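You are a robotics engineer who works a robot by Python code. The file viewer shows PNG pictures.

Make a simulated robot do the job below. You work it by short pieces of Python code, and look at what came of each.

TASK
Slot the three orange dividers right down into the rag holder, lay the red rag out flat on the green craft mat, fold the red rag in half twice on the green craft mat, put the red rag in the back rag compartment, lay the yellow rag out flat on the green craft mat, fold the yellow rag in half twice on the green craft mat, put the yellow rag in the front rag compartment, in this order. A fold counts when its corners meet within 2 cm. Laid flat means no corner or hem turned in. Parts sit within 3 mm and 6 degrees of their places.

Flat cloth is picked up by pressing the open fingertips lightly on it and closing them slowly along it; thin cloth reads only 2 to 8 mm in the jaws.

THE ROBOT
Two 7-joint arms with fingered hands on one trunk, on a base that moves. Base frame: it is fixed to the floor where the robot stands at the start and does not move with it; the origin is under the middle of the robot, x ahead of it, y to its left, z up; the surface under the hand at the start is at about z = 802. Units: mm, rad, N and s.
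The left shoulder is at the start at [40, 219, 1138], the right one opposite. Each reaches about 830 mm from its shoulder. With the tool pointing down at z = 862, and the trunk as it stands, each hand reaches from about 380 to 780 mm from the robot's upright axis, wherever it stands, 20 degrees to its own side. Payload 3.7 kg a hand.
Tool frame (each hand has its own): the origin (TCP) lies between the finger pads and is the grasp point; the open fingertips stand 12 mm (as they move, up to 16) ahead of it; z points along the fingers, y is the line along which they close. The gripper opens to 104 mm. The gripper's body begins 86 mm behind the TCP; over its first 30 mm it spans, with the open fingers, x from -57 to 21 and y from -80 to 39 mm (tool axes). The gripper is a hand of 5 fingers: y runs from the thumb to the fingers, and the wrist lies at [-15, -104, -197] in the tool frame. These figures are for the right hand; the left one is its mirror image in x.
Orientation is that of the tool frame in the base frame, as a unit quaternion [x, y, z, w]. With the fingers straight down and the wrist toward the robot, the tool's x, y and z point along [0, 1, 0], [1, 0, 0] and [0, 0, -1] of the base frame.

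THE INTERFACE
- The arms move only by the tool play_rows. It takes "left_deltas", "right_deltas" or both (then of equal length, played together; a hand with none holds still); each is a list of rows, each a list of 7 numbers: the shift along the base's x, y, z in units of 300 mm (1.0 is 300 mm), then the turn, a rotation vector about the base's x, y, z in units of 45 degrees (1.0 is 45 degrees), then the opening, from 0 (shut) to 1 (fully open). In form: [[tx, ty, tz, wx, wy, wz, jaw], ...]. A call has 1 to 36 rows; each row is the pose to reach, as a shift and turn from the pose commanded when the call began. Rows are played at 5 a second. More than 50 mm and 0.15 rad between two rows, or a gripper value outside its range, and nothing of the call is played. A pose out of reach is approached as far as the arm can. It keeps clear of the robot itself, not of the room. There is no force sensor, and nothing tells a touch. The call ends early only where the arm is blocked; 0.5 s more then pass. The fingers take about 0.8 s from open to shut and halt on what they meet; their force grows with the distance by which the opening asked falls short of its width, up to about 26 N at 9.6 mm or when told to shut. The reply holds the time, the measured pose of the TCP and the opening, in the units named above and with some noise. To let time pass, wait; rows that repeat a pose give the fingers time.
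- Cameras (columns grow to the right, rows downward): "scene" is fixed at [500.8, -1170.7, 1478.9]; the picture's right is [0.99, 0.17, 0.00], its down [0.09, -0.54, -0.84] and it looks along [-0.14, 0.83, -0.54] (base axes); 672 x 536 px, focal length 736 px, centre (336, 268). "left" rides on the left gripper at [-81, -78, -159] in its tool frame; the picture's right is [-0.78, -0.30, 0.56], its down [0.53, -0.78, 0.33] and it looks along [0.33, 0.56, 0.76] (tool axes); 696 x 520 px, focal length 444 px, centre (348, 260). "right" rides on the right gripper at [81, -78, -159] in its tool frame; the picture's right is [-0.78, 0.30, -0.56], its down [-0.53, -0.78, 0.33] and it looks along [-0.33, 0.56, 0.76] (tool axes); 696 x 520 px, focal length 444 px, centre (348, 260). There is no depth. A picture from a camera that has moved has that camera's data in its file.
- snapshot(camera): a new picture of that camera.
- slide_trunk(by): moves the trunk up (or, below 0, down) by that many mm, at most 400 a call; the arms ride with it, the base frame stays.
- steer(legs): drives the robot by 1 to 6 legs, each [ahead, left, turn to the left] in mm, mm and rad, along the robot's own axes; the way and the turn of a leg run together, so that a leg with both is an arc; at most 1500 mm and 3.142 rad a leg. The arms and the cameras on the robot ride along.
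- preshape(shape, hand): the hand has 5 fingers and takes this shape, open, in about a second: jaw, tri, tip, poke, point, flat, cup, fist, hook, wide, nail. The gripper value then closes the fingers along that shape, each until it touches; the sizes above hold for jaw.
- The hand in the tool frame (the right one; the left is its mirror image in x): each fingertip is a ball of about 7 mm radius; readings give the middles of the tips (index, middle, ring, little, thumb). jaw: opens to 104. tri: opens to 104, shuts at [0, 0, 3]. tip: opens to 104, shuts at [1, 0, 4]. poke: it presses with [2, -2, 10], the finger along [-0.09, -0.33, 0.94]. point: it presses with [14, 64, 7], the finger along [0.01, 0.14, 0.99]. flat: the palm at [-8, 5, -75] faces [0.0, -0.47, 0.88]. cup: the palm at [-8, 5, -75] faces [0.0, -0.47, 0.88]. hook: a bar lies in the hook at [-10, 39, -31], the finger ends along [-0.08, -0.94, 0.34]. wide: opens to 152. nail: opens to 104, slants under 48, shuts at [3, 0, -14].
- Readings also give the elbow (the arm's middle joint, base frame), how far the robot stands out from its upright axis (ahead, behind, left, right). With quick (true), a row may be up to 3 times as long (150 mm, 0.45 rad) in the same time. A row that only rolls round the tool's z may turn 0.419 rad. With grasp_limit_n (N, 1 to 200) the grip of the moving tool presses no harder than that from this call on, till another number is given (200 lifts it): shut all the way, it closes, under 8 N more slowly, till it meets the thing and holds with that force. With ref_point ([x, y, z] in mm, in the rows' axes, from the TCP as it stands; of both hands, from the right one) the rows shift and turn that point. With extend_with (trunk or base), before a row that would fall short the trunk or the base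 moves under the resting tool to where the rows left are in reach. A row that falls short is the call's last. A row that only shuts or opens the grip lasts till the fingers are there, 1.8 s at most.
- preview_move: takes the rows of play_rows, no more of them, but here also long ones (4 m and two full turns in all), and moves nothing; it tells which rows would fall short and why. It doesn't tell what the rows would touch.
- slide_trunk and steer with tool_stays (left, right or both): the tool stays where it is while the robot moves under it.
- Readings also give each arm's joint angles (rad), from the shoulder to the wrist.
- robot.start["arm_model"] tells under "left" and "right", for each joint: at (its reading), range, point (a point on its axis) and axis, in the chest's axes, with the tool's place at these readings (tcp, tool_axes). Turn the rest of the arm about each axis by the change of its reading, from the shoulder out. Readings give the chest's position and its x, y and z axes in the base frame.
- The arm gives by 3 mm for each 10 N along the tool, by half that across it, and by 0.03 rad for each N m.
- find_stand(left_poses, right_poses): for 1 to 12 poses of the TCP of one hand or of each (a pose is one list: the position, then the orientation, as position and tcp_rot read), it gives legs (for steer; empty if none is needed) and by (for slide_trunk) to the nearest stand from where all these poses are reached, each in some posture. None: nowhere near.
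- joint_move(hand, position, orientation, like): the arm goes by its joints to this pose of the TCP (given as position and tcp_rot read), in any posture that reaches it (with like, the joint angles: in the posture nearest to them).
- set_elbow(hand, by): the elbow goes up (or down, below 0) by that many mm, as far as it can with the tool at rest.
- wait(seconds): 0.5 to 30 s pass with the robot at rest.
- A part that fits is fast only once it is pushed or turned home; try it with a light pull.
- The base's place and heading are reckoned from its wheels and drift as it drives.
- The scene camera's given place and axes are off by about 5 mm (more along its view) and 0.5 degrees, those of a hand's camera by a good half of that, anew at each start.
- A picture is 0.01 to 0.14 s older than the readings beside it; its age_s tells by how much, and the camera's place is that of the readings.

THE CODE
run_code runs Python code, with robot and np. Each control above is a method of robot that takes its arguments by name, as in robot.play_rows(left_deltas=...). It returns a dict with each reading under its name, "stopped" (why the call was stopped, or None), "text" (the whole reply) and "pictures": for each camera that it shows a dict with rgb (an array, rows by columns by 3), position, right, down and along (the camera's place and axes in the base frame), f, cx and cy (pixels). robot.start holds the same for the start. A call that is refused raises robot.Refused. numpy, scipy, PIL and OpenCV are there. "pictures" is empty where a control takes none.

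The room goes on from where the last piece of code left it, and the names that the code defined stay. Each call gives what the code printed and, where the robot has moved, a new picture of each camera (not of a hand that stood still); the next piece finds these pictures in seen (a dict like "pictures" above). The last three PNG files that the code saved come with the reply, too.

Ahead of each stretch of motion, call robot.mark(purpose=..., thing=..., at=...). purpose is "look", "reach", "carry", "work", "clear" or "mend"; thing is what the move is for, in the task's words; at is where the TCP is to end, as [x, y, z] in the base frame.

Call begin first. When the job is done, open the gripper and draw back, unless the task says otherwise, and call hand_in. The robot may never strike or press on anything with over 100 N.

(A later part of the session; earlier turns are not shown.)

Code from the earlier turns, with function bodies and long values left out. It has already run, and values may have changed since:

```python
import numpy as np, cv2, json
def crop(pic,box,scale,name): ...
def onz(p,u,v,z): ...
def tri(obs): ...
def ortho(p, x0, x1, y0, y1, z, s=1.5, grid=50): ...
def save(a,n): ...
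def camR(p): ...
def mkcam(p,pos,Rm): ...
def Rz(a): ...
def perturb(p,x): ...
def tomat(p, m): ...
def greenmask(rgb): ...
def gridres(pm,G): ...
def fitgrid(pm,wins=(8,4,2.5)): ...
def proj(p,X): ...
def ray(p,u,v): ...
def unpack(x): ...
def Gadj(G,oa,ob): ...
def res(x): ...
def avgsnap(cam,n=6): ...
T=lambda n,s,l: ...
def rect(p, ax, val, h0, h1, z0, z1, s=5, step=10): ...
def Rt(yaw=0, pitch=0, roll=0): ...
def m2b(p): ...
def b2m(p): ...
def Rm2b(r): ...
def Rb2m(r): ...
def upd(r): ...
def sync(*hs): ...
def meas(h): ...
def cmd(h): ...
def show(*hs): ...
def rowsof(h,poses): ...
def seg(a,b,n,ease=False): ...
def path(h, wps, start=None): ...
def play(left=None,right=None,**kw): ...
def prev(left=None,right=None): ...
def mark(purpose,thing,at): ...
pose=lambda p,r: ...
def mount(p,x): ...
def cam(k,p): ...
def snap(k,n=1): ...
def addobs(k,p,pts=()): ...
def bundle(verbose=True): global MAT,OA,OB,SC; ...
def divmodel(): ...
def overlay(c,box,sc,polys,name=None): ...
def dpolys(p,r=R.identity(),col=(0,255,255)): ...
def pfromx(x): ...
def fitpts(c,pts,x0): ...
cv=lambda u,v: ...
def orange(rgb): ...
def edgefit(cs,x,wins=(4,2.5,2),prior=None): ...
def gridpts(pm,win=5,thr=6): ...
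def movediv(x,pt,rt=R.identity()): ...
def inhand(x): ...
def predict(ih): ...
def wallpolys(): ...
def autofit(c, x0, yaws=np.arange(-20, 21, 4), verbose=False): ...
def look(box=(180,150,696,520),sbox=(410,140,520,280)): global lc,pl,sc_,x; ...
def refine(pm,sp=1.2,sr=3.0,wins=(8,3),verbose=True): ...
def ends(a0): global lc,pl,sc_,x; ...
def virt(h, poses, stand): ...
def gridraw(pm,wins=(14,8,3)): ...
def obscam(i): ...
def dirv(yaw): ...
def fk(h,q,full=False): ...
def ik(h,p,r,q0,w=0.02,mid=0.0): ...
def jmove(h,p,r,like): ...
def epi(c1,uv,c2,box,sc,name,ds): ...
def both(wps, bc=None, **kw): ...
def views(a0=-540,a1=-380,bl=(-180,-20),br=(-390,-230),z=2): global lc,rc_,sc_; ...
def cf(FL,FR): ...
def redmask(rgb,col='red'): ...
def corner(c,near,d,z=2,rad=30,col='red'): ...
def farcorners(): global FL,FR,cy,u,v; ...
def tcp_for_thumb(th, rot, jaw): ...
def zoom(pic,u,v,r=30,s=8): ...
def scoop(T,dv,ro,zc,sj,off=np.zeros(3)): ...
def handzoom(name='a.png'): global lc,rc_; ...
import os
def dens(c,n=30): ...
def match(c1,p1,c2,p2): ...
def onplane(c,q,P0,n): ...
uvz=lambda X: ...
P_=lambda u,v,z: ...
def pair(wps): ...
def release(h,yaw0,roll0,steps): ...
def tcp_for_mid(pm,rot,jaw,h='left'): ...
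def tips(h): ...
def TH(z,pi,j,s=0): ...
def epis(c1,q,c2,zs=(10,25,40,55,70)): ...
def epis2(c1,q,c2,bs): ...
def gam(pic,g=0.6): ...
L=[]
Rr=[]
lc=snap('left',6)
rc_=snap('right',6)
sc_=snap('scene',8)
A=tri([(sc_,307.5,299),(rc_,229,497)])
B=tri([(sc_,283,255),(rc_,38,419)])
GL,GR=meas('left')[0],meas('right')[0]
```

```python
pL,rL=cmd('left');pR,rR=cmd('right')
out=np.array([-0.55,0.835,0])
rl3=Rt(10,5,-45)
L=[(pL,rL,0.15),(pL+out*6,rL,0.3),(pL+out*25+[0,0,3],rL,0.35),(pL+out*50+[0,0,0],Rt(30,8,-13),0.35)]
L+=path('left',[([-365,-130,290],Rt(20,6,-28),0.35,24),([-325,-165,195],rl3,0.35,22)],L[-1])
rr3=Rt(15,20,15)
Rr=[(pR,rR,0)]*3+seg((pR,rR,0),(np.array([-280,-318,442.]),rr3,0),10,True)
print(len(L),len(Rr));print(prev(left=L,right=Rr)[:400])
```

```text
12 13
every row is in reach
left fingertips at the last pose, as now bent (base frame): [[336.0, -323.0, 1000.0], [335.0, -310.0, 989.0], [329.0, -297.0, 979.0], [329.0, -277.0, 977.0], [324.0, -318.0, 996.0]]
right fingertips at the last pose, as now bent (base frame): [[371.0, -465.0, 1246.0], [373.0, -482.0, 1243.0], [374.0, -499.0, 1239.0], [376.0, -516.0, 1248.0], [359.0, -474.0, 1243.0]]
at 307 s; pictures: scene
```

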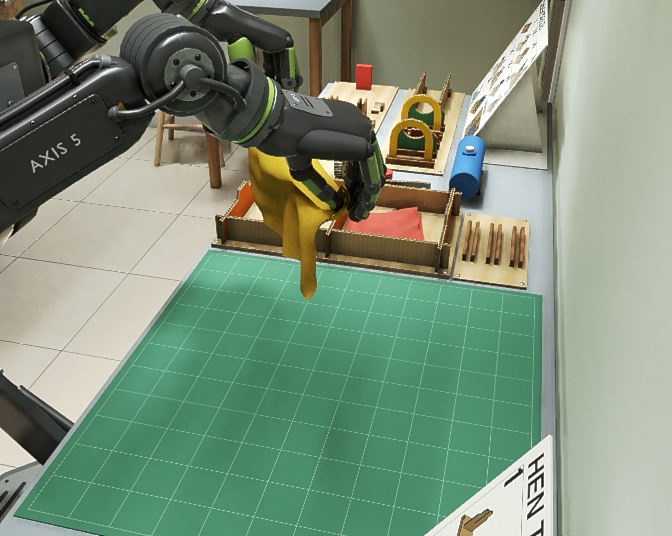

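```python
mark('reach','yellow rag',L[-1][0])
play(left=L,right=Rr);show()
```

```text
left at [-326.64 -166.24  195.09] err [-1.64 -1.24  0.09] rot err deg [ 0.18  0.11 -0.04] gap 36.1 q [1.679, 1.042, -1.789, 2.217, 0.648, -0.721, 2.07] t 311.6
right at [-281.34 -319.22  442.09] err [-1.34 -1.22  0.09] rot err deg [-0.34  0.27  0.28] gap 3.9 q [2.014, 0.658, -1.36, 1.688, 1.412, -1.143, 0.934] t 311.6
at 312 s; pictures: scene, right, left
```

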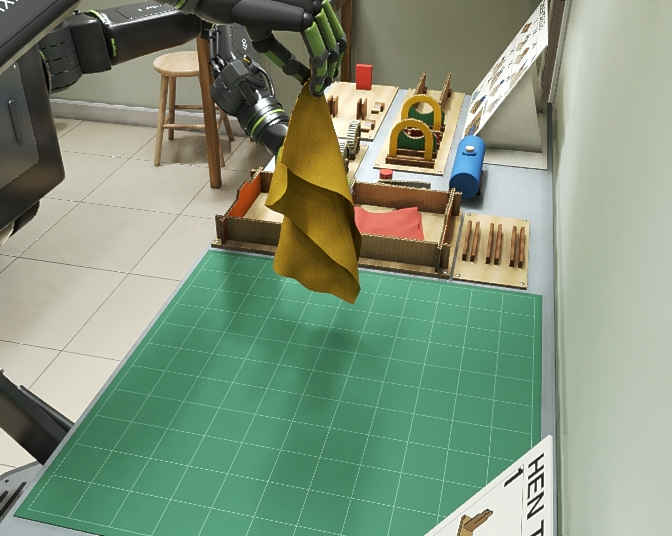

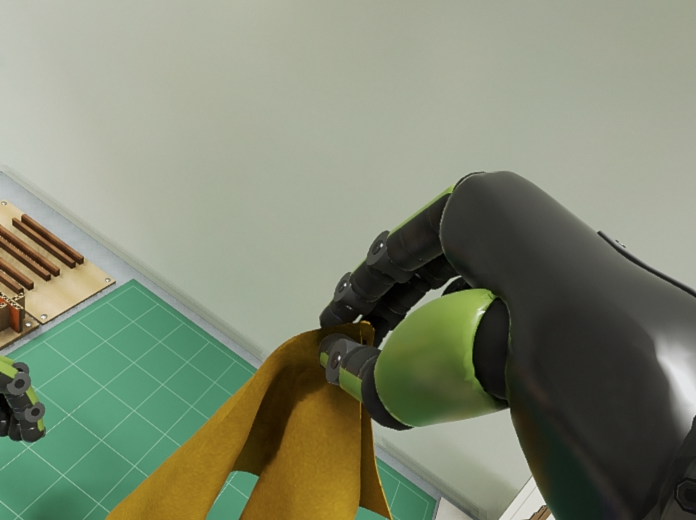

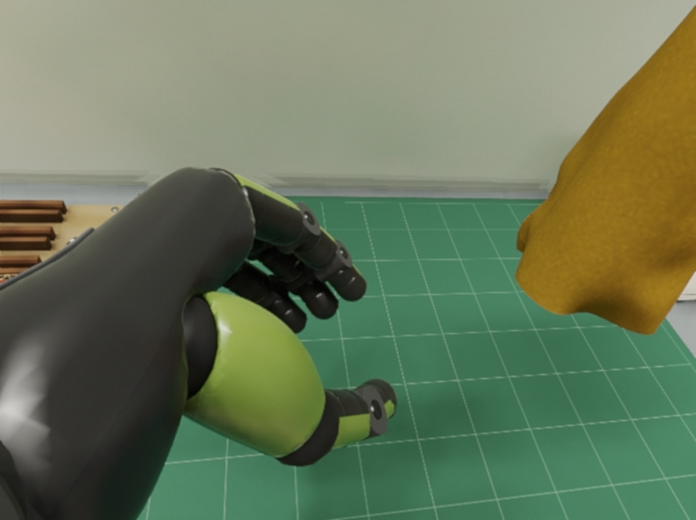

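```python
lc=snap('left',6);rc_=snap('right',6);sc_=snap('scene',8)
crop(gam(lc,0.7),(200,0,696,460),2,'a.png')
crop(gam(rc_,0.7),(60,250,420,520),2.5,'b.png')
crop(gam(sc_),(220,60,420,350),3.6,'c.png')
```

```text
at 314 s; pictures: a.png, b.png, c.png
```

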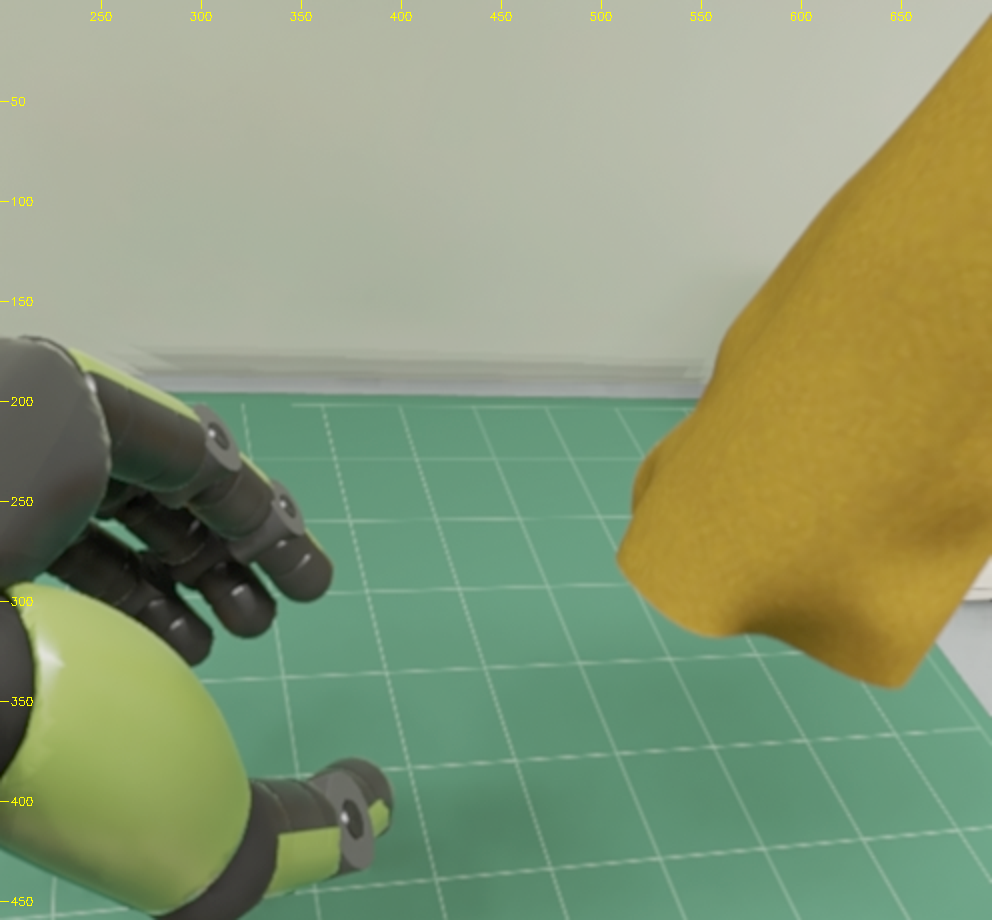

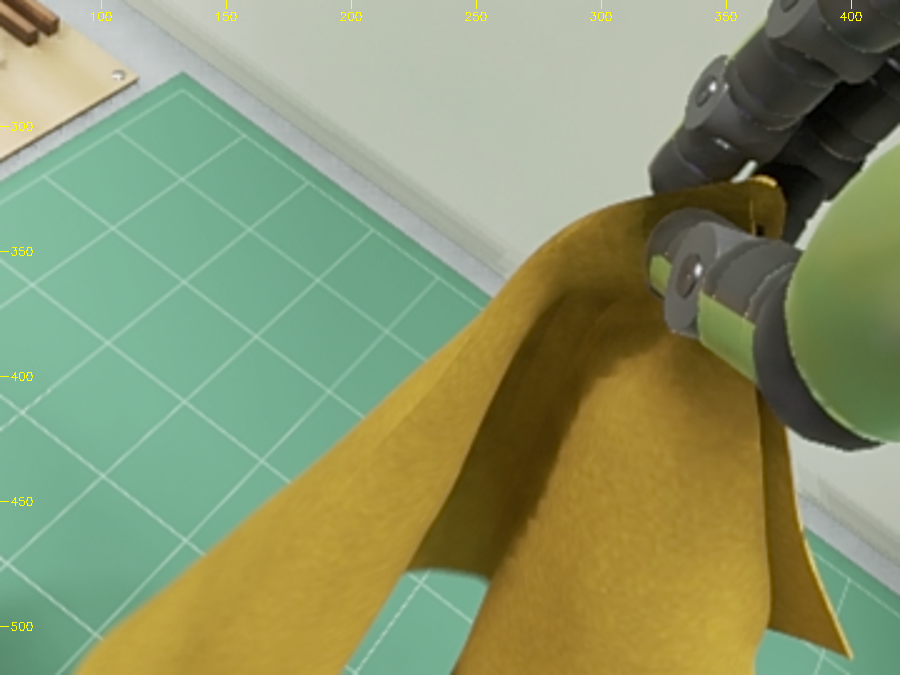

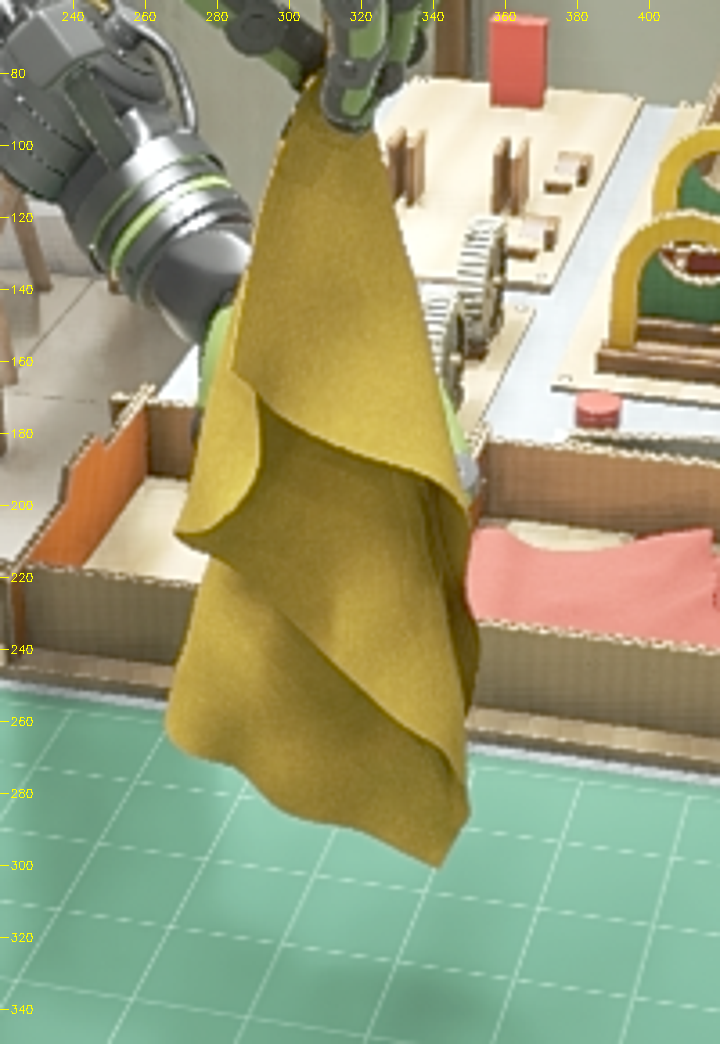

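```python
lc=snap('left',6);sc_=snap('scene',8)
G=meas('right')[0]
for nm,px in (('low',(342,301)),('e1',(350,286)),('h1',(320,290)),('h2',(300,286)),('h3',(285,273)),('n',(267,265)),('f',(348,275))):
    print(nm)
    for b in (-240,-260,-280,-300,-320,-340):
        P=onplane(sc_,px,np.array([0,b,0.]),np.array([0,1.,0]))
        print('  ',P.round(0),'d',round(np.linalg.norm(P-G)),'L',np.round(proj(lc,P)),'R',np.round(proj(rc_,P)))
crop(gam(lc,0.5),(490,170,696,360),5,'a.png')
crop(gam(sc_,0.5),(255,195,365,310),8,'c.png')
```

```text
low
   [-261. -240.  118.] d 335 L [434. 315.] R [136. 494.]
   [-257. -260.  132.] d 316 L [466. 296.] R [159. 497.]
   [-252. -280.  147.] d 299 L [500. 276.] R [184. 500.]
   [-248. -300.  162.] d 283 L [534. 255.] R [209. 504.]
   [-243. -320.  177.] d 268 L [569. 234.] R [235. 507.]
   [-239. -340.  191.] d 255 L [605. 213.] R [263. 510.]
e1
   [-251. -240.  143.] d 311 L [440. 280.] R [148. 473.]
   [-247. -260.  157.] d 293 L [474. 260.] R [172. 476.]
   [-243. -280.  171.] d 276 L [508. 240.] R [197. 480.]
   [-238. -300.  185.] d 261 L [544. 219.] R [223. 483.]
   [-234. -320.  199.] d 247 L [580. 198.] R [249. 487.]
   [-230. -340.  213.] d 235 L [617. 176.] R [277. 490.]
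h1
   [-291. -240.  130.] d 322 L [452. 343.] R [110. 519.]
   [-286. -260.  144.] d 303 L [488. 321.] R [136. 522.]
   [-280. -280.  159.] d 286 L [524. 299.] R [163. 525.]
   [-275. -300.  173.] d 270 L [561. 276.] R [190. 528.]
   [-270. -320.  188.] d 255 L [599. 252.] R [219. 532.]
   [-265. -340.  202.] d 242 L [638. 228.] R [249. 535.]
h2
   [-318. -240.  132.] d 322 L [467. 382.] R [ 82. 550.]
   [-312. -260.  146.] d 303 L [505. 358.] R [109. 553.]
   [-306. -280.  161.] d 285 L [543. 333.] R [138. 556.]
   [-300. -300.  175.] d 269 L [583. 308.] R [168. 559.]
   [-294. -320.  189.] d 253 L [624. 282.] R [199. 562.]
   [-288. -340.  204.] d 239 L [665. 256.] R [231. 565.]
h3
   [-338. -240.  149.] d 309 L [490. 402.] R [ 59. 569.]
   [-331. -260.  163.] d 290 L [532. 375.] R [ 89. 572.]
   [-325. -280.  177.] d 272 L [574. 347.] R [121. 575.]
   [-318. -300.  191.] d 255 L [617. 319.] R [153. 578.]
   [-312. -320.  205.] d 239 L [661. 290.] R [186. 581.]
   [-305. -340.  219.] d 226 L [706. 261.] R [221. 584.]
n
   [-362. -240.  158.] d 306 L [515. 443.] R [ 26. 602.]
   [-355. -260.  171.] d 287 L [560. 412.] R [ 59. 604.]
   [-348. -280.  185.] d 268 L [607. 381.] R [ 94. 607.]
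   [-341. -300.  199.] d 251 L [654. 349.] R [129. 610.]
   [-333. -320.  212.] d 236 L [701. 317.] R [165. 612.]
   [-326. -340.  226.] d 222 L [749. 284.] R [203. 615.]
f
   [-254. -240.  160.] d 295 L [449. 266.] R [149. 468.]
   [-250. -260.  173.] d 277 L [484. 246.] R [173. 471.]
   [-245. -280.  187.] d 261 L [520. 225.] R [199. 475.]
   [-241. -300.  200.] d 246 L [557. 203.] R [225. 478.]
   [-237. -320.  214.] d 232 L [595. 181.] R [253. 482.]
   [-233. -340.  228.] d 221 L [634. 158.] R [281. 486.]
at 314 s; pictures: a.png, c.png
```

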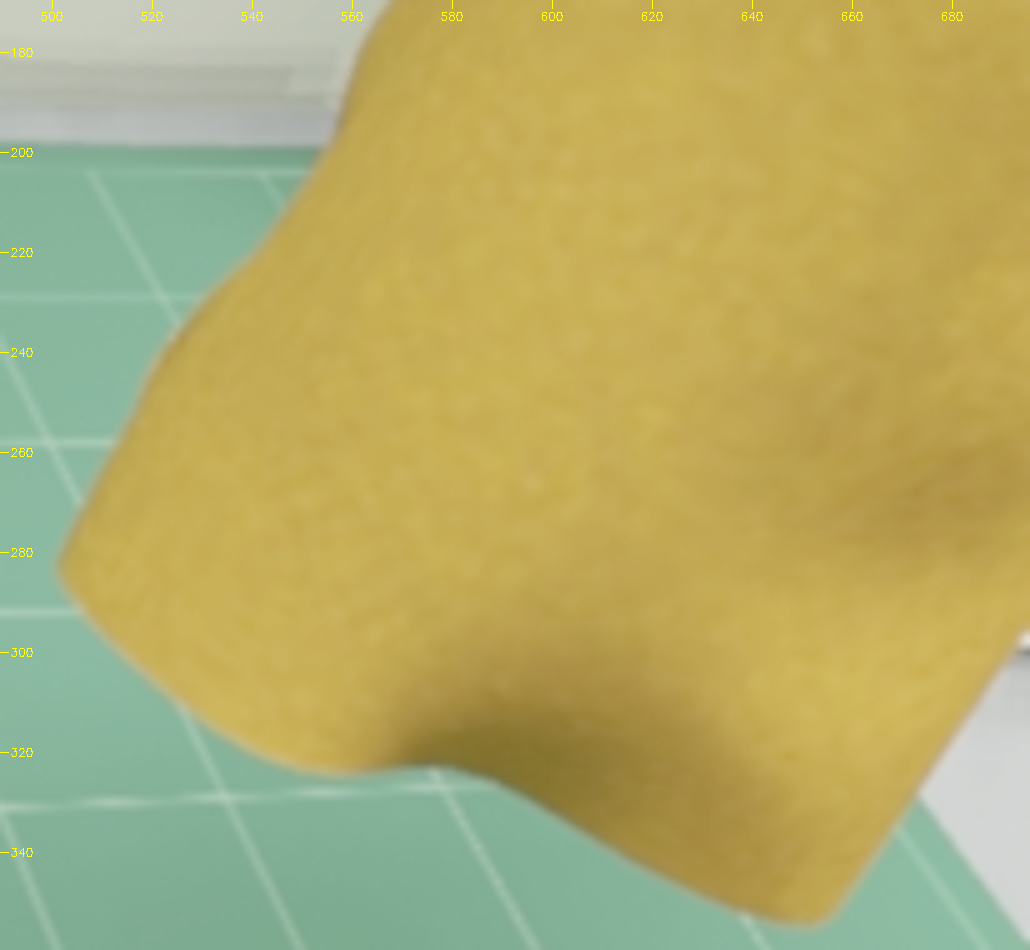

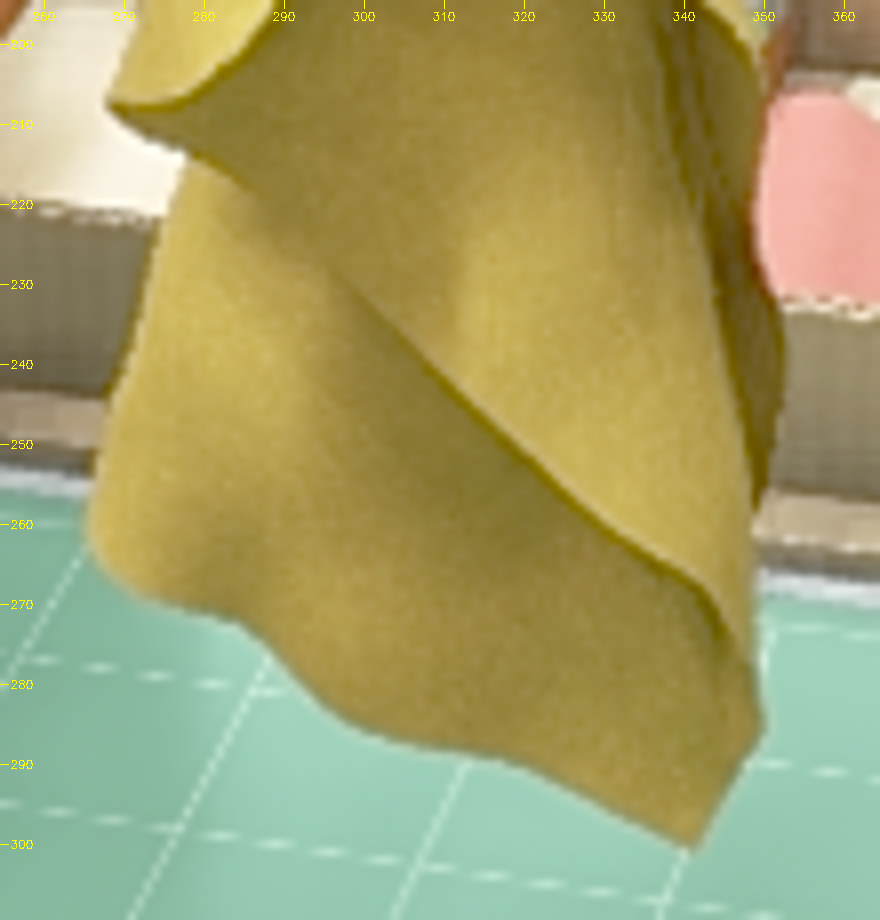

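```python
pR,rR=cmd('right')
rr4=Rt(85,20,12)
Rr=seg((pR,rR,0),(np.array([-285,-318,445.]),rr4,0),12,True)
t=prev(right=Rr);print(t[:100])
if t.startswith('every'):
    mark('work','yellow rag',Rr[-1][0]);play(right=Rr);show()
```

```text
every row is in reach
right fingertips at the last pose, as now bent (base frame): [[353.0, -463.0, 
left at [-326.74 -166.25  195.09] err [-1.74 -1.25  0.09] rot err deg [-0.    0.11  0.03] gap 36.1 q [1.682, 1.044, -1.789, 2.218, 0.654, -0.723, 2.068] t 317.3
right at [-287.28 -317.55  444.39] err [-2.28  0.45 -0.61] rot err deg [-0.35  0.06  0.48] gap 3.9 q [1.841, 0.274, -1.009, 0.663, 2.192, -1.709, -0.724] t 317.3
at 317 s; pictures: scene, right
```

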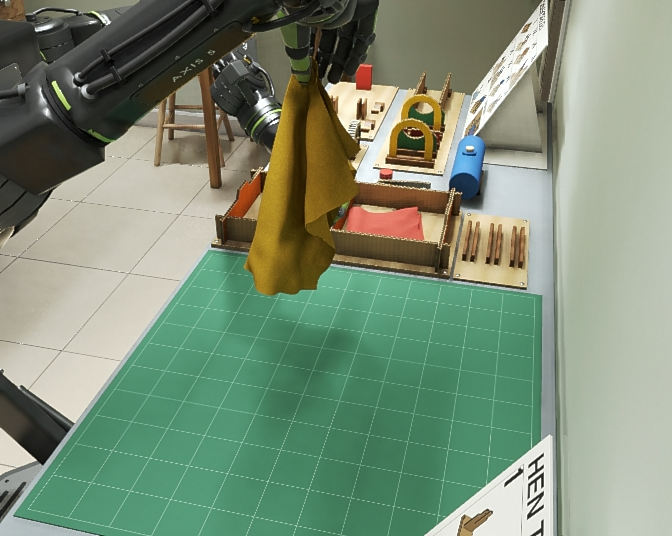

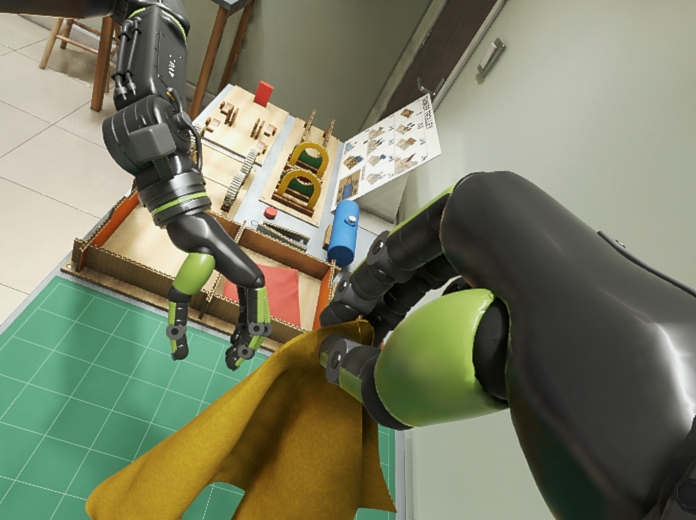

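```python
lc=snap('left',4);rc_=snap('right',4);sc_=snap('scene',6)
crop(gam(lc,0.6),(330,60,696,460),2.5,'a.png')
crop(gam(rc_,0.7),(0,250,420,520),2.2,'b.png')
crop(gam(sc_),(230,130,390,330),5,'c.png')
```

```text
at 317 s; pictures: a.png, b.png, c.png
```

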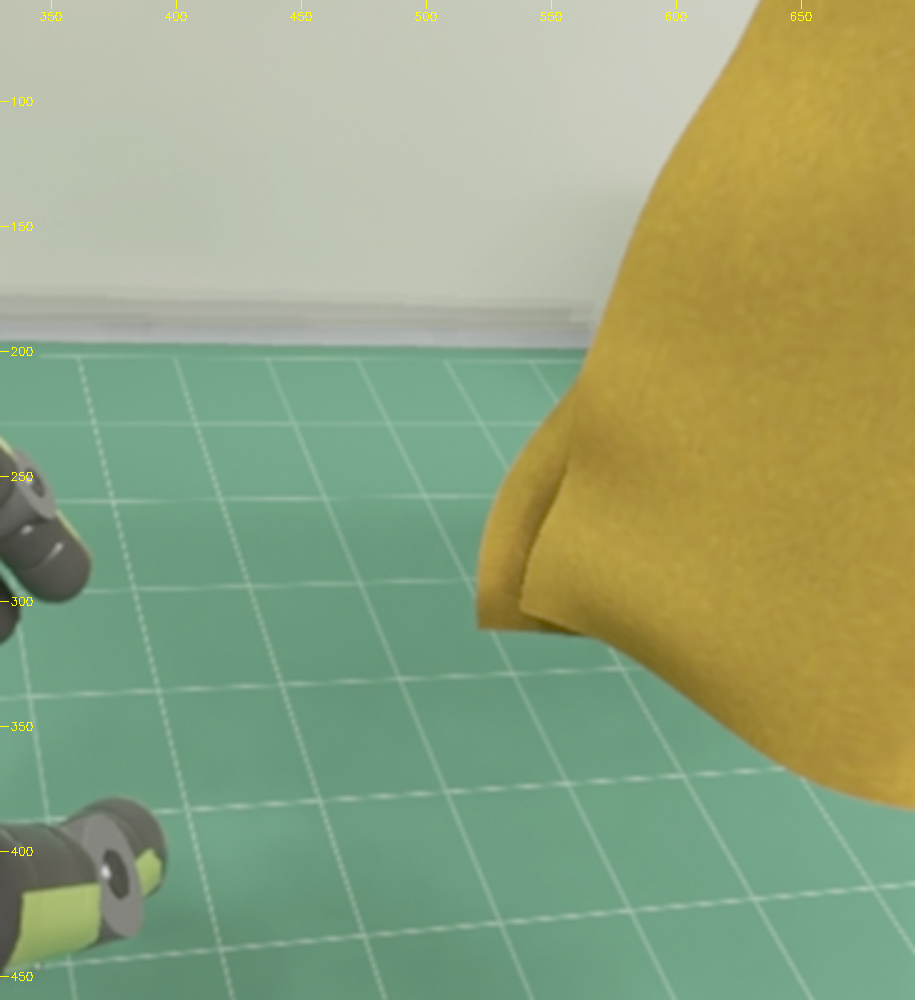

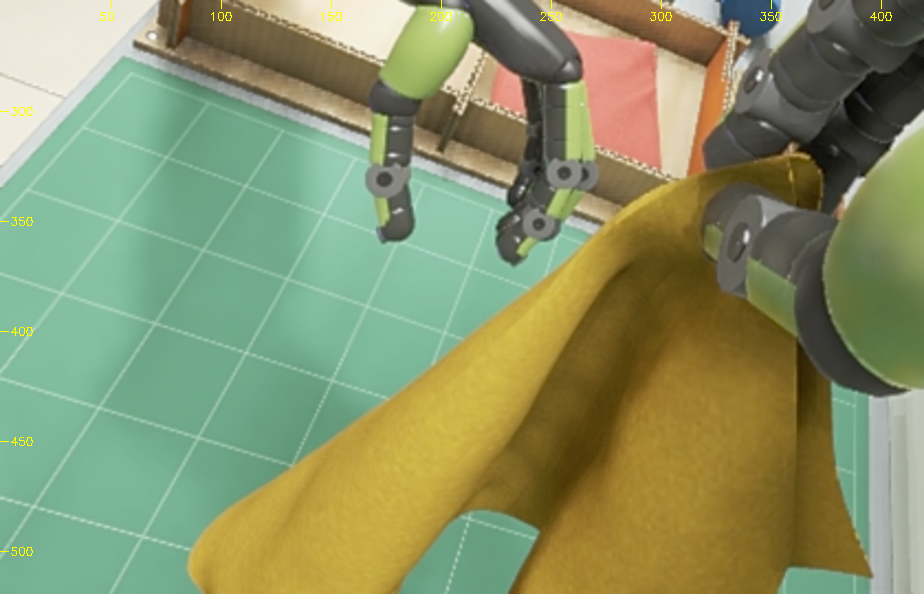

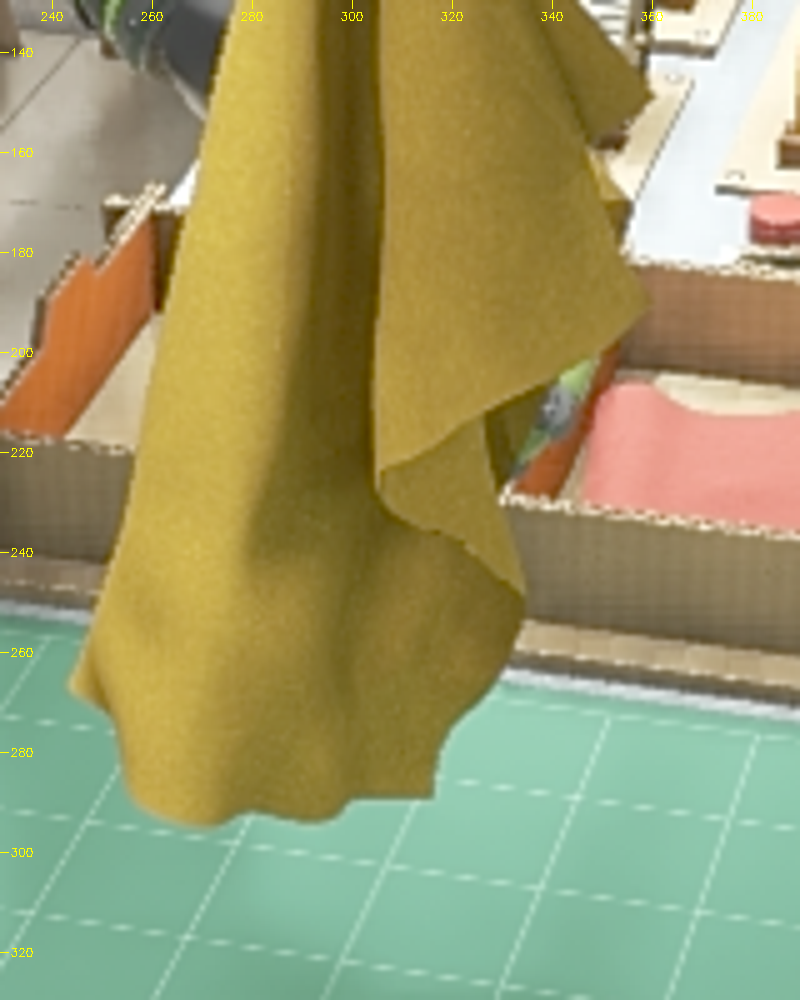

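```python
lc=snap('left',6);rc_=snap('right',4);sc_=snap('scene',8)
crop(gam(lc,0.5),(500,200,620,330),8,'a.png')
crop(gam(sc_,0.5),(270,230,345,305),12,'c.png')
G=meas('right')[0]
C3=tri([(lc,521,311),(sc_,316,289)]);print(C3,np.linalg.norm(C3[0]-G))
print(np.round(lc['position']))
for z in (150,155,160,165,170,175,180):
    P=onz(lc,538,303,z);print(P.round(0),round(np.linalg.norm(P-G)),proj(sc_,P).round())
print(tri([(rc_,396,512),(sc_,360,149)]))
```

```text
(array([-287. , -276. ,  156.3]), [0.5, 0.5]) 291.0735358941371
[-426. -127.  354.]
[-278. -295.  150.] 295 [319. 303.]
[-281. -291.  155.] 291 [317. 297.]
[-285. -287.  160.] 286 [315. 292.]
[-288. -283.  165.] 282 [313. 286.]
[-292. -278.  170.] 277 [311. 281.]
[-296. -274.  175.] 273 [309. 275.]
[-299. -270.  180.] 269 [307. 269.]
(array([-221.1, -348.3,  382.9]), [0.1, 0.1])
at 317 s; pictures: a.png, c.png
```

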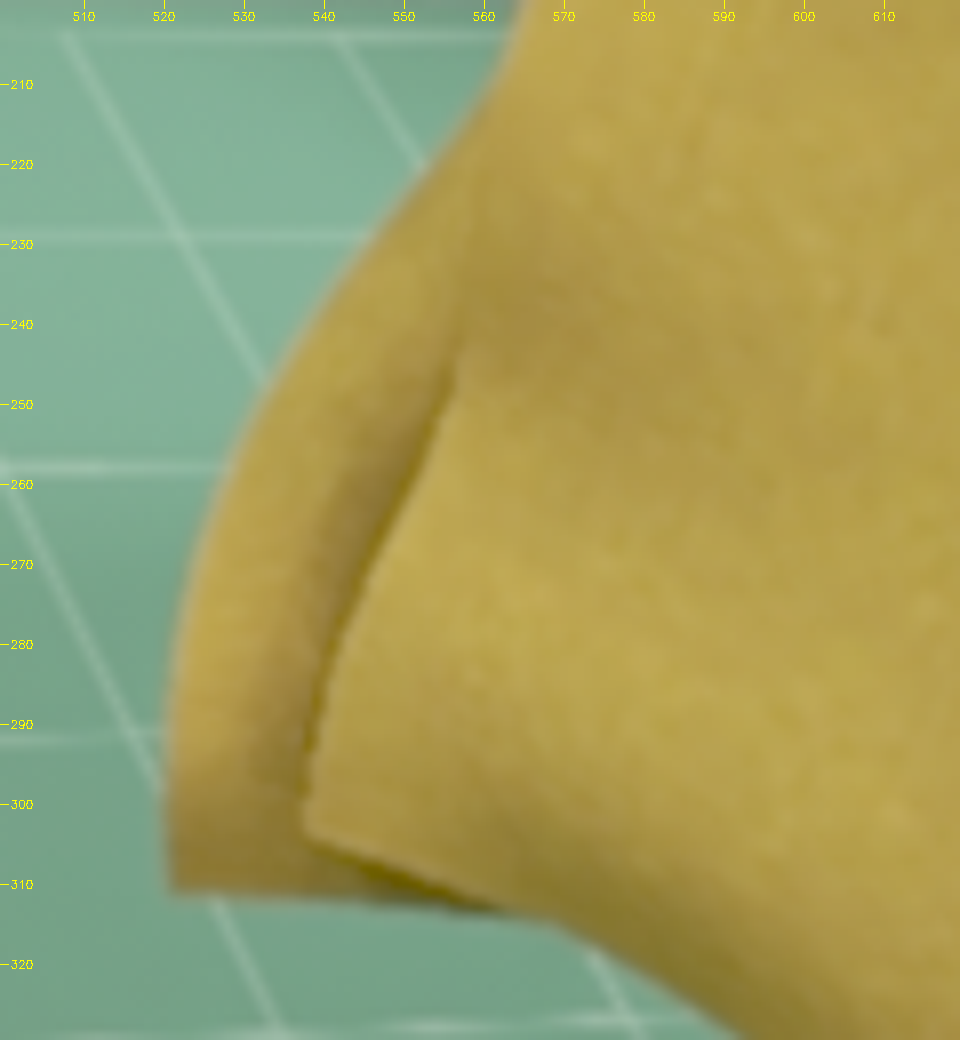

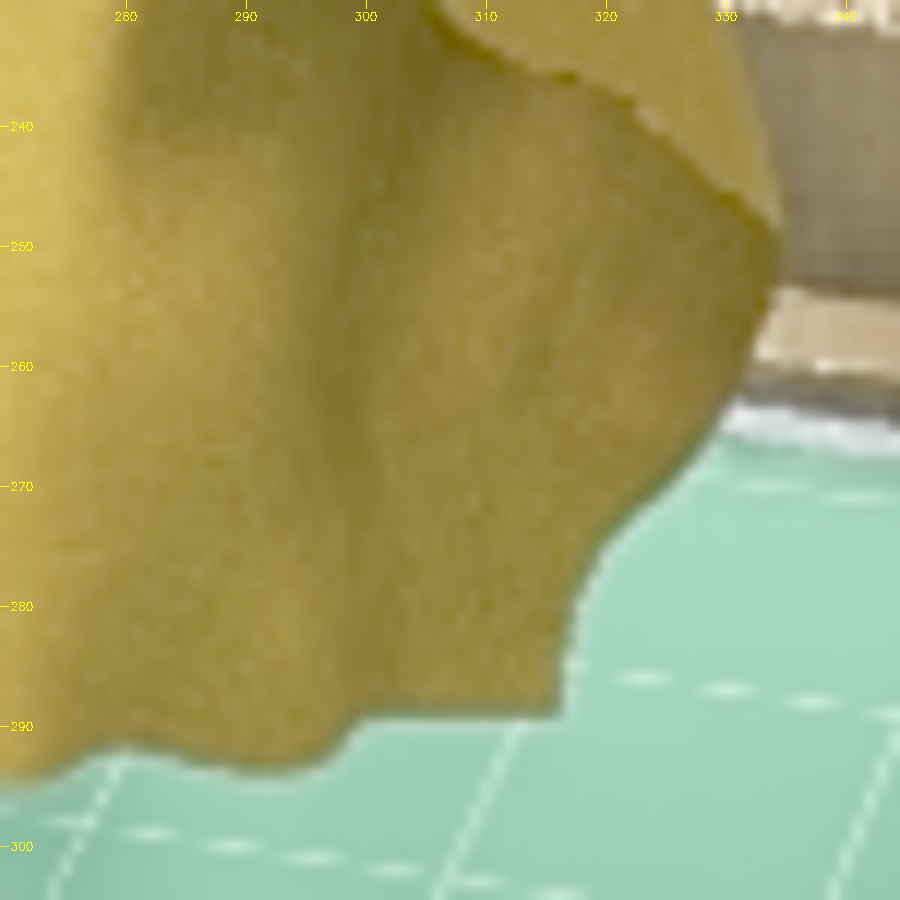

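```python
def curve_match(c1,pts1,c2,poly2):
    poly2=np.array(poly2,float);d=np.concatenate([np.linspace(a,b,30) for a,b in zip(poly2[:-1],poly2[1:])]);out=[]
    for u,v in pts1:
        best=min(((sum(e),X,q) for q in d for X,e in [tri([(c1,u,v),(c2,*q)])]),key=lambda t:t[0]);out.append(best[1]);print((u,v),best[1],best[2].round(1),round(best[0],1))
    return np.array(out)
lcr=refine(lc)
S=curve_match(lcr,[(521,310.5),(520,292),(522,275),(528,257),(540,236)],sc_,[(316,289),(316.5,283),(319,275),(329,265),(333.5,254),(334,248)])
Bm=curve_match(lcr,[(535,311.5),(550,312.5),(565,314)],sc_,[(316,289),(300,289),(296,293)])
print(tips('left'),proj(lcr,tips('left')).round(1),proj(lc,tips('left')).round(1))
for yw,ro in ((-40,-55),(-40,-70),(-40,-85),(-30,-80),(-25,-70)):
    r_=Rt(yw,0,ro);P=np.array([-287,-276,168.])
    L=path('left',[(P-50*r_.apply([0,0,1]),r_,0.3,25),(P,r_,0.3,15)])
    print(yw,ro,len(L),prev(left=L)[:160].replace('\n',' '))
```

```text
refine n 324 med 0.1 [ 1.31 -0.54  0.85 -0.7   1.26 -0.91]
(521, 310.5) [-286.3 -276.9  157.3] [316. 289.] 0.0
(520, 292) [-284.5 -270.1  172.8] [318.7 275.8] 0.0
(522, 275) [-278.9 -270.   181. ] [323.1 270.9] 0.0
(528, 257) [-273.  -272.4  189.5] [327.3 266.7] 0.0
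(540, 236) [-267.9 -276.6  200.9] [330.6 261.2] 0.0
(535, 311.5) [-289.7 -282.8  160.7] [312.1 289. ] 0.2
(550, 312.5) [-293.4 -289.   164.3] [307.7 289. ] 0.2
(565, 314) [-297.3 -295.   167.6] [303.3 289. ] 0.2
[[-301.3 -168.6  199. ]
 [-302.4 -156.8  186.9]
 [-304.6 -142.8  176.7]
 [-305.8 -123.8  176.3]
 [-351.1 -172.9  191. ]] [[355.7 291.3]
 [327.7 309.9]
 [297.  327.4]
 [256.3 331.8]
 [382.2 402.1]] [[357.2 288.4]
 [329.3 307.1]
 [298.6 324.6]
 [257.9 328.9]
 [383.9 398.6]]
-40 -55 11 every row is in reach left fingertips at the last pose, as now bent (base frame): [[372.0, -452.0, 974.0], [379.0, -445.0, 960.0], [388.0, -436.0, 948.0], [402.
-40 -70 12 every row is in reach left fingertips at the last pose, as now bent (base frame): [[373.0, -451.0, 975.0], [377.0, -447.0, 959.0], [383.0, -441.0, 945.0], [396.
-40 -85 13 every row is in reach left fingertips at the last pose, as now bent (base frame): [[374.0, -451.0, 977.0], [375.0, -449.0, 960.0], [378.0, -446.0, 943.0], [389.
-30 -80 12 every row is in reach left fingertips at the last pose, as now bent (base frame): [[377.0, -448.0, 976.0], [378.0, -446.0, 960.0], [382.0, -441.0, 943.0], [392.
-25 -70 10 every row is in reach left fingertips at the last pose, as now bent (base frame): [[378.0, -447.0, 975.0], [381.0, -442.0, 959.0], [385.0, -434.0, 945.0], [395.
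at 317 s; pictures: scene
```

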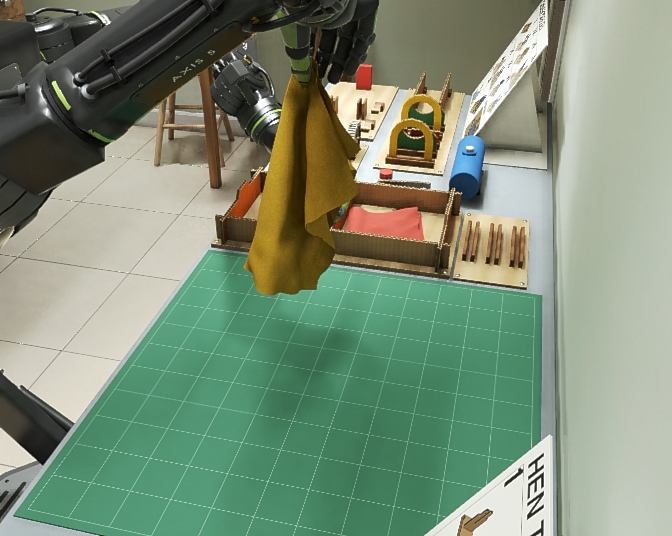

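```python
rl4=Rt(-30,0,-78)
Pc=np.array([-287.0,-277.0,176.5])
zt=rl4.apply([0,0,1])
L=path('left',[(Pc-55*zt,Rt(-22,1,-71),0.33,22),(Pc-22*zt,rl4,0.3,14)])
t=prev(left=L);print(len(L),t[:60])
if t.startswith('every'):
    mark('reach','yellow rag',Pc);play(left=L);show('left')
lc=snap('left',6);sc_=snap('scene',6)
crop(gam(lc,0.6),(280,200,520,440),4,'a.png');crop(gam(sc_,0.5),(270,220,370,320),9,'c.png')
print(tips('left'),proj(lc,tips('left')).round(1),proj(sc_,tips('left')).round(1))
```

```text
9 every row is in reach
left fingertips at the last pose, as n
left at [-278.91 -258.47  181.19] err [-2.67 -0.11  0.12] rot err deg [ 0.14  0.27 -0.31] gap 31.3 q [1.726, 0.454, -2.374, 1.239, 0.757, 0.894, 2.346] t 319.6
[[-262.5 -273.8  186.1]
 [-260.4 -272.1  169.6]
 [-257.1 -266.4  154.6]
 [-246.7 -253.7  142.5]
 [-299.9 -249.   180. ]] [[359.9 293.2]
 [332.4 310.1]
 [302.4 325. ]
 [258.9 329.5]
 [379.7 392.4]] [[335.4 270.8]
 [337.3 281.5]
 [340.8 289.4]
 [351.  292.8]
 [311.1 260.4]]
at 320 s; pictures: scene, left, a.png, c.png
```

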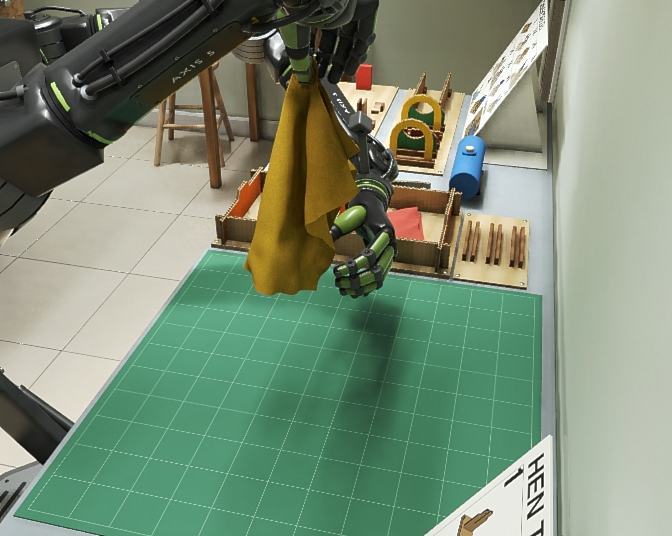

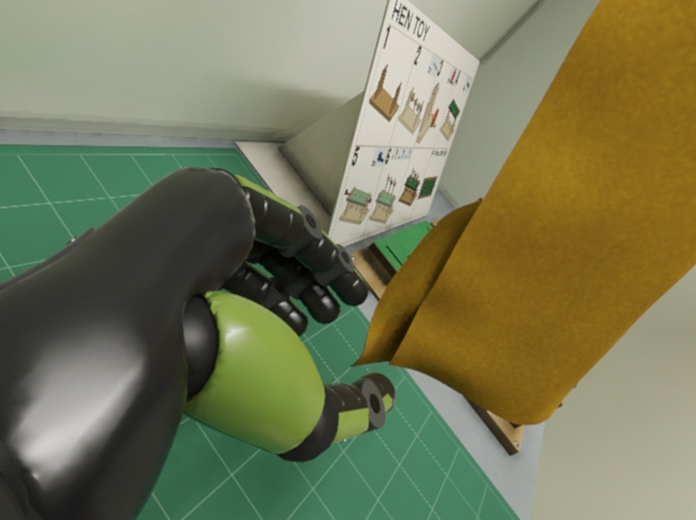

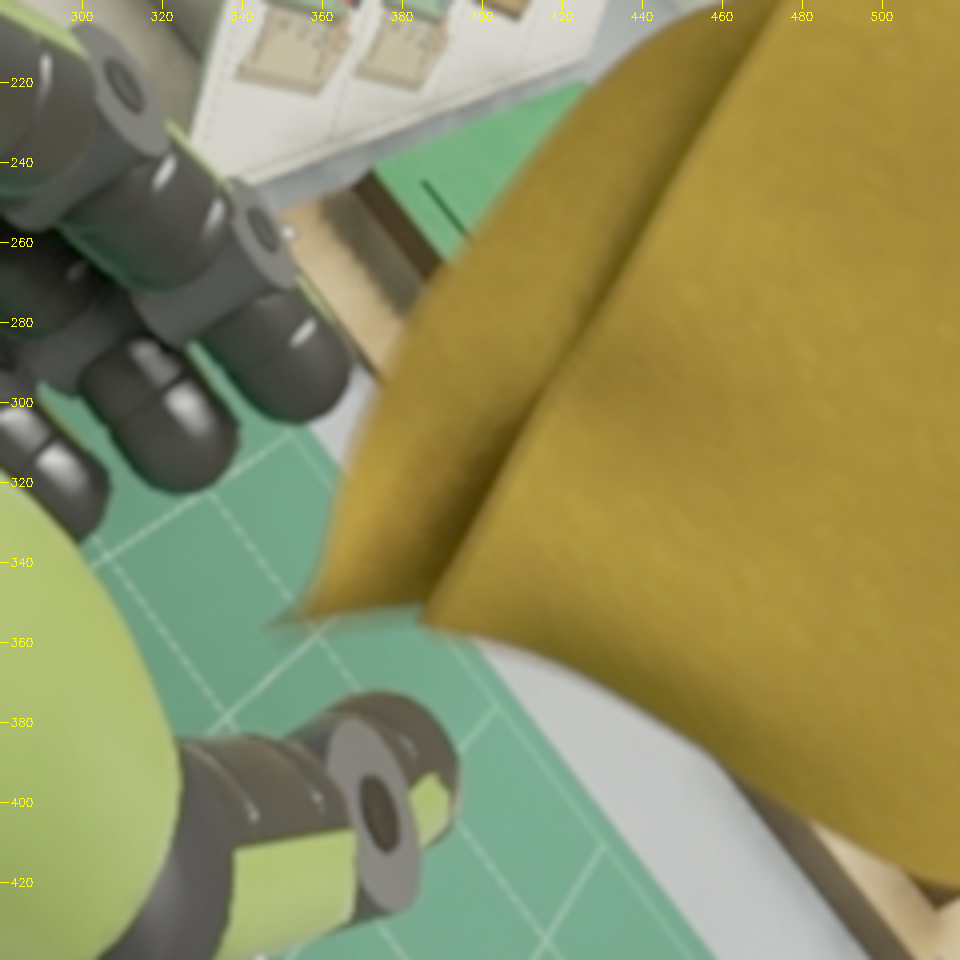

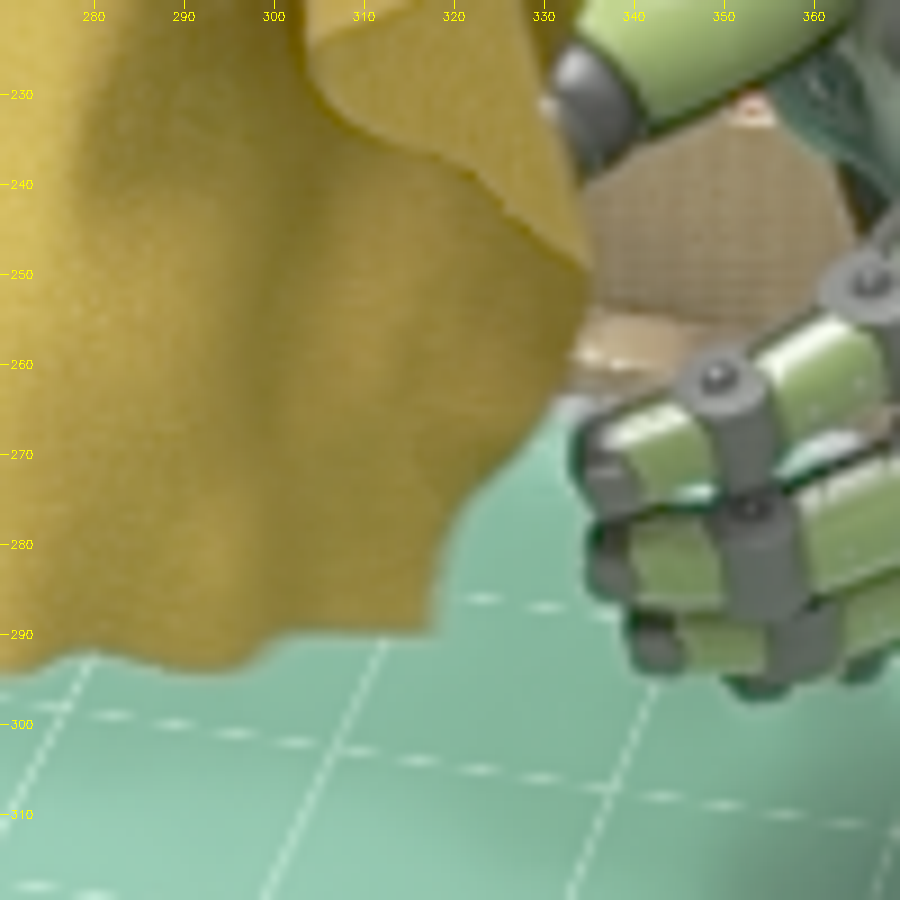

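```python
lc=snap('left',6);sc_=snap('scene',6)
crop(gam(lc,0.6),(320,230,460,420),5.5,'a.png')
lc2=refine(lc)
P0,r0=meas('left')
print('tips proj',proj(lc2,tips('left')).round(1))
```

```text
refine n 136 med 0.03 [ 0.57 -0.64  1.91  0.27 -2.38 -0.91]
tips proj [[356.8 297. ]
 [329.4 313.7]
 [299.5 328.5]
 [255.9 333. ]
 [376.  396.7]]
at 321 s; pictures: a.png
```

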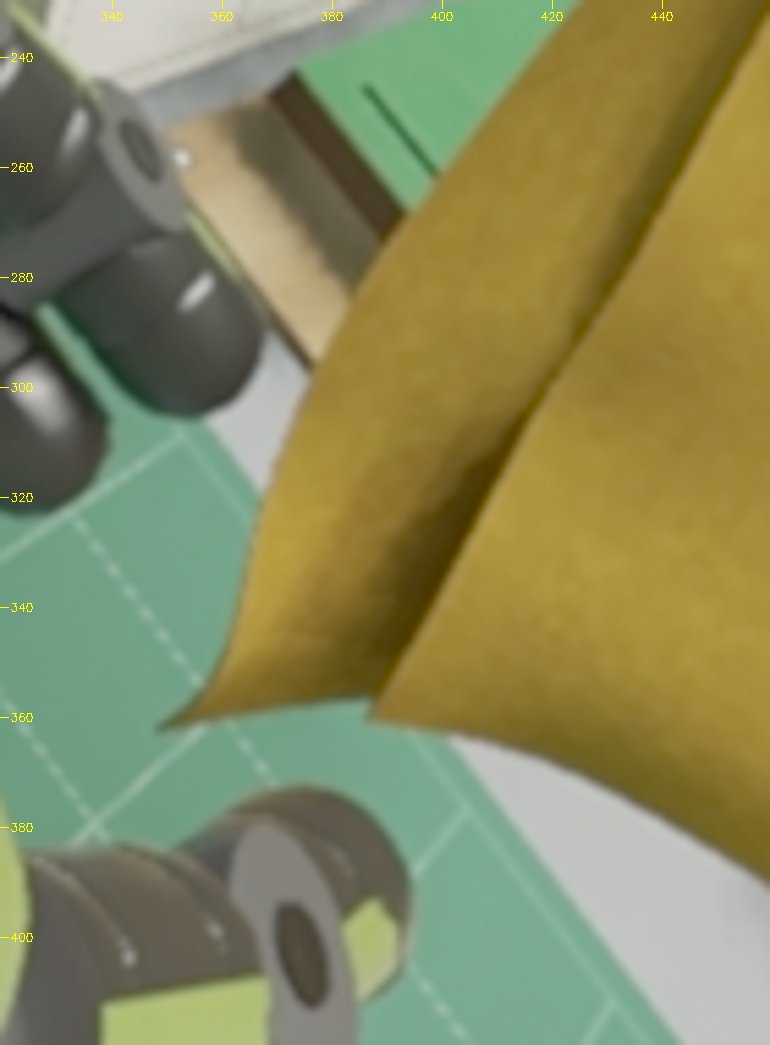

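```python
lc=snap('left',3);sc_=snap('scene',6)
def tl(X): return r0.inv().apply(np.array(X)-P0).round(1)
for nm,o in (('C3 old/new',[(lcr,521,310.5),(lc2,349,362)]),('C3 sc/new',[(sc_,318,290),(lc2,349,362)]),('C4',[(lcr,538,303.5),(lc2,386,360)])):
    X,e=tri(o);print(nm,X,e,tl(X))
print('C3 side');S=curve_match(lc2,[(361,348),(365,330),(370,314),(380,292),(395,268)],lcr,[(521,310.5),(520,292),(522,275),(528,257),(540,236),(560,213)]);print(tl(S))
print('C4 side');S4=curve_match(lc2,[(395,343),(405,325),(415,307),(425,290)],lcr,[(538,303.5),(539,290),(542,276),(549,262),(556,247),(560,225)]);print(tl(S4))
print(tl(tips('left')))
save(np.hstack([zoom(gam(lc),380,340,50,6),zoom(gam(sc_),320,275,25,12)]),'a.png');os.remove('t.png')
```

```text
C3 old/new [-284.5 -279.   155.7] [0.8, 0.8] [20.6  5.7 25.4]
C3 sc/new [-283.8 -278.2  157.2] [0.3, 0.3] [19.4  5.9 24. ]
C4 [-293.7 -276.6  175.2] [1.0, 1.0] [ 1.1 -3.6 23.9]
C3 side
(361, 348) [-281.8 -271.5  172.7] [520.4 288.5] 0.0
(365, 330) [-276.5 -271.9  180. ] [522.6 273.1] 0.2
(370, 314) [-272.2 -273.7  186.2] [527.  260.1] 0.2
(380, 292) [-267.2 -277.5  195.1] [536.3 242.5] 0.0
(395, 268) [-262.8 -283.4  205.6] [551.  223.3] 0.0
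[[  5.6   4.1  14.2]
 [ -1.    8.9  10.4]
 [ -7.   13.5   8.5]
 [-15.9  19.6   7.4]
 [-26.8  26.4   8. ]]
C4 side
(395, 343) [-289.1 -273.8  187.3] [540.8 281.8] 0.0
(405, 325) [-285.3 -274.9  196.3] [547.3 265.4] 0.0
(415, 307) [-281.8 -276.8  204.6] [554.8 249.6] 0.0
(425, 290) [-278.5 -275.8  213.8] [558.6 232.6] 0.0
[[ -9.8  -1.1  16.7]
 [-18.4   2.7  13.9]
 [-26.5   6.6  12. ]
 [-35.    8.9   7.6]]
[[ -5.9  21.9   3.8]
 [ 10.7  22.9   4.7]
 [ 26.8  23.    1.4]
 [ 42.   25.6 -11.9]
 [  0.8 -22.9   2.6]]
at 321 s; pictures: a.png
```

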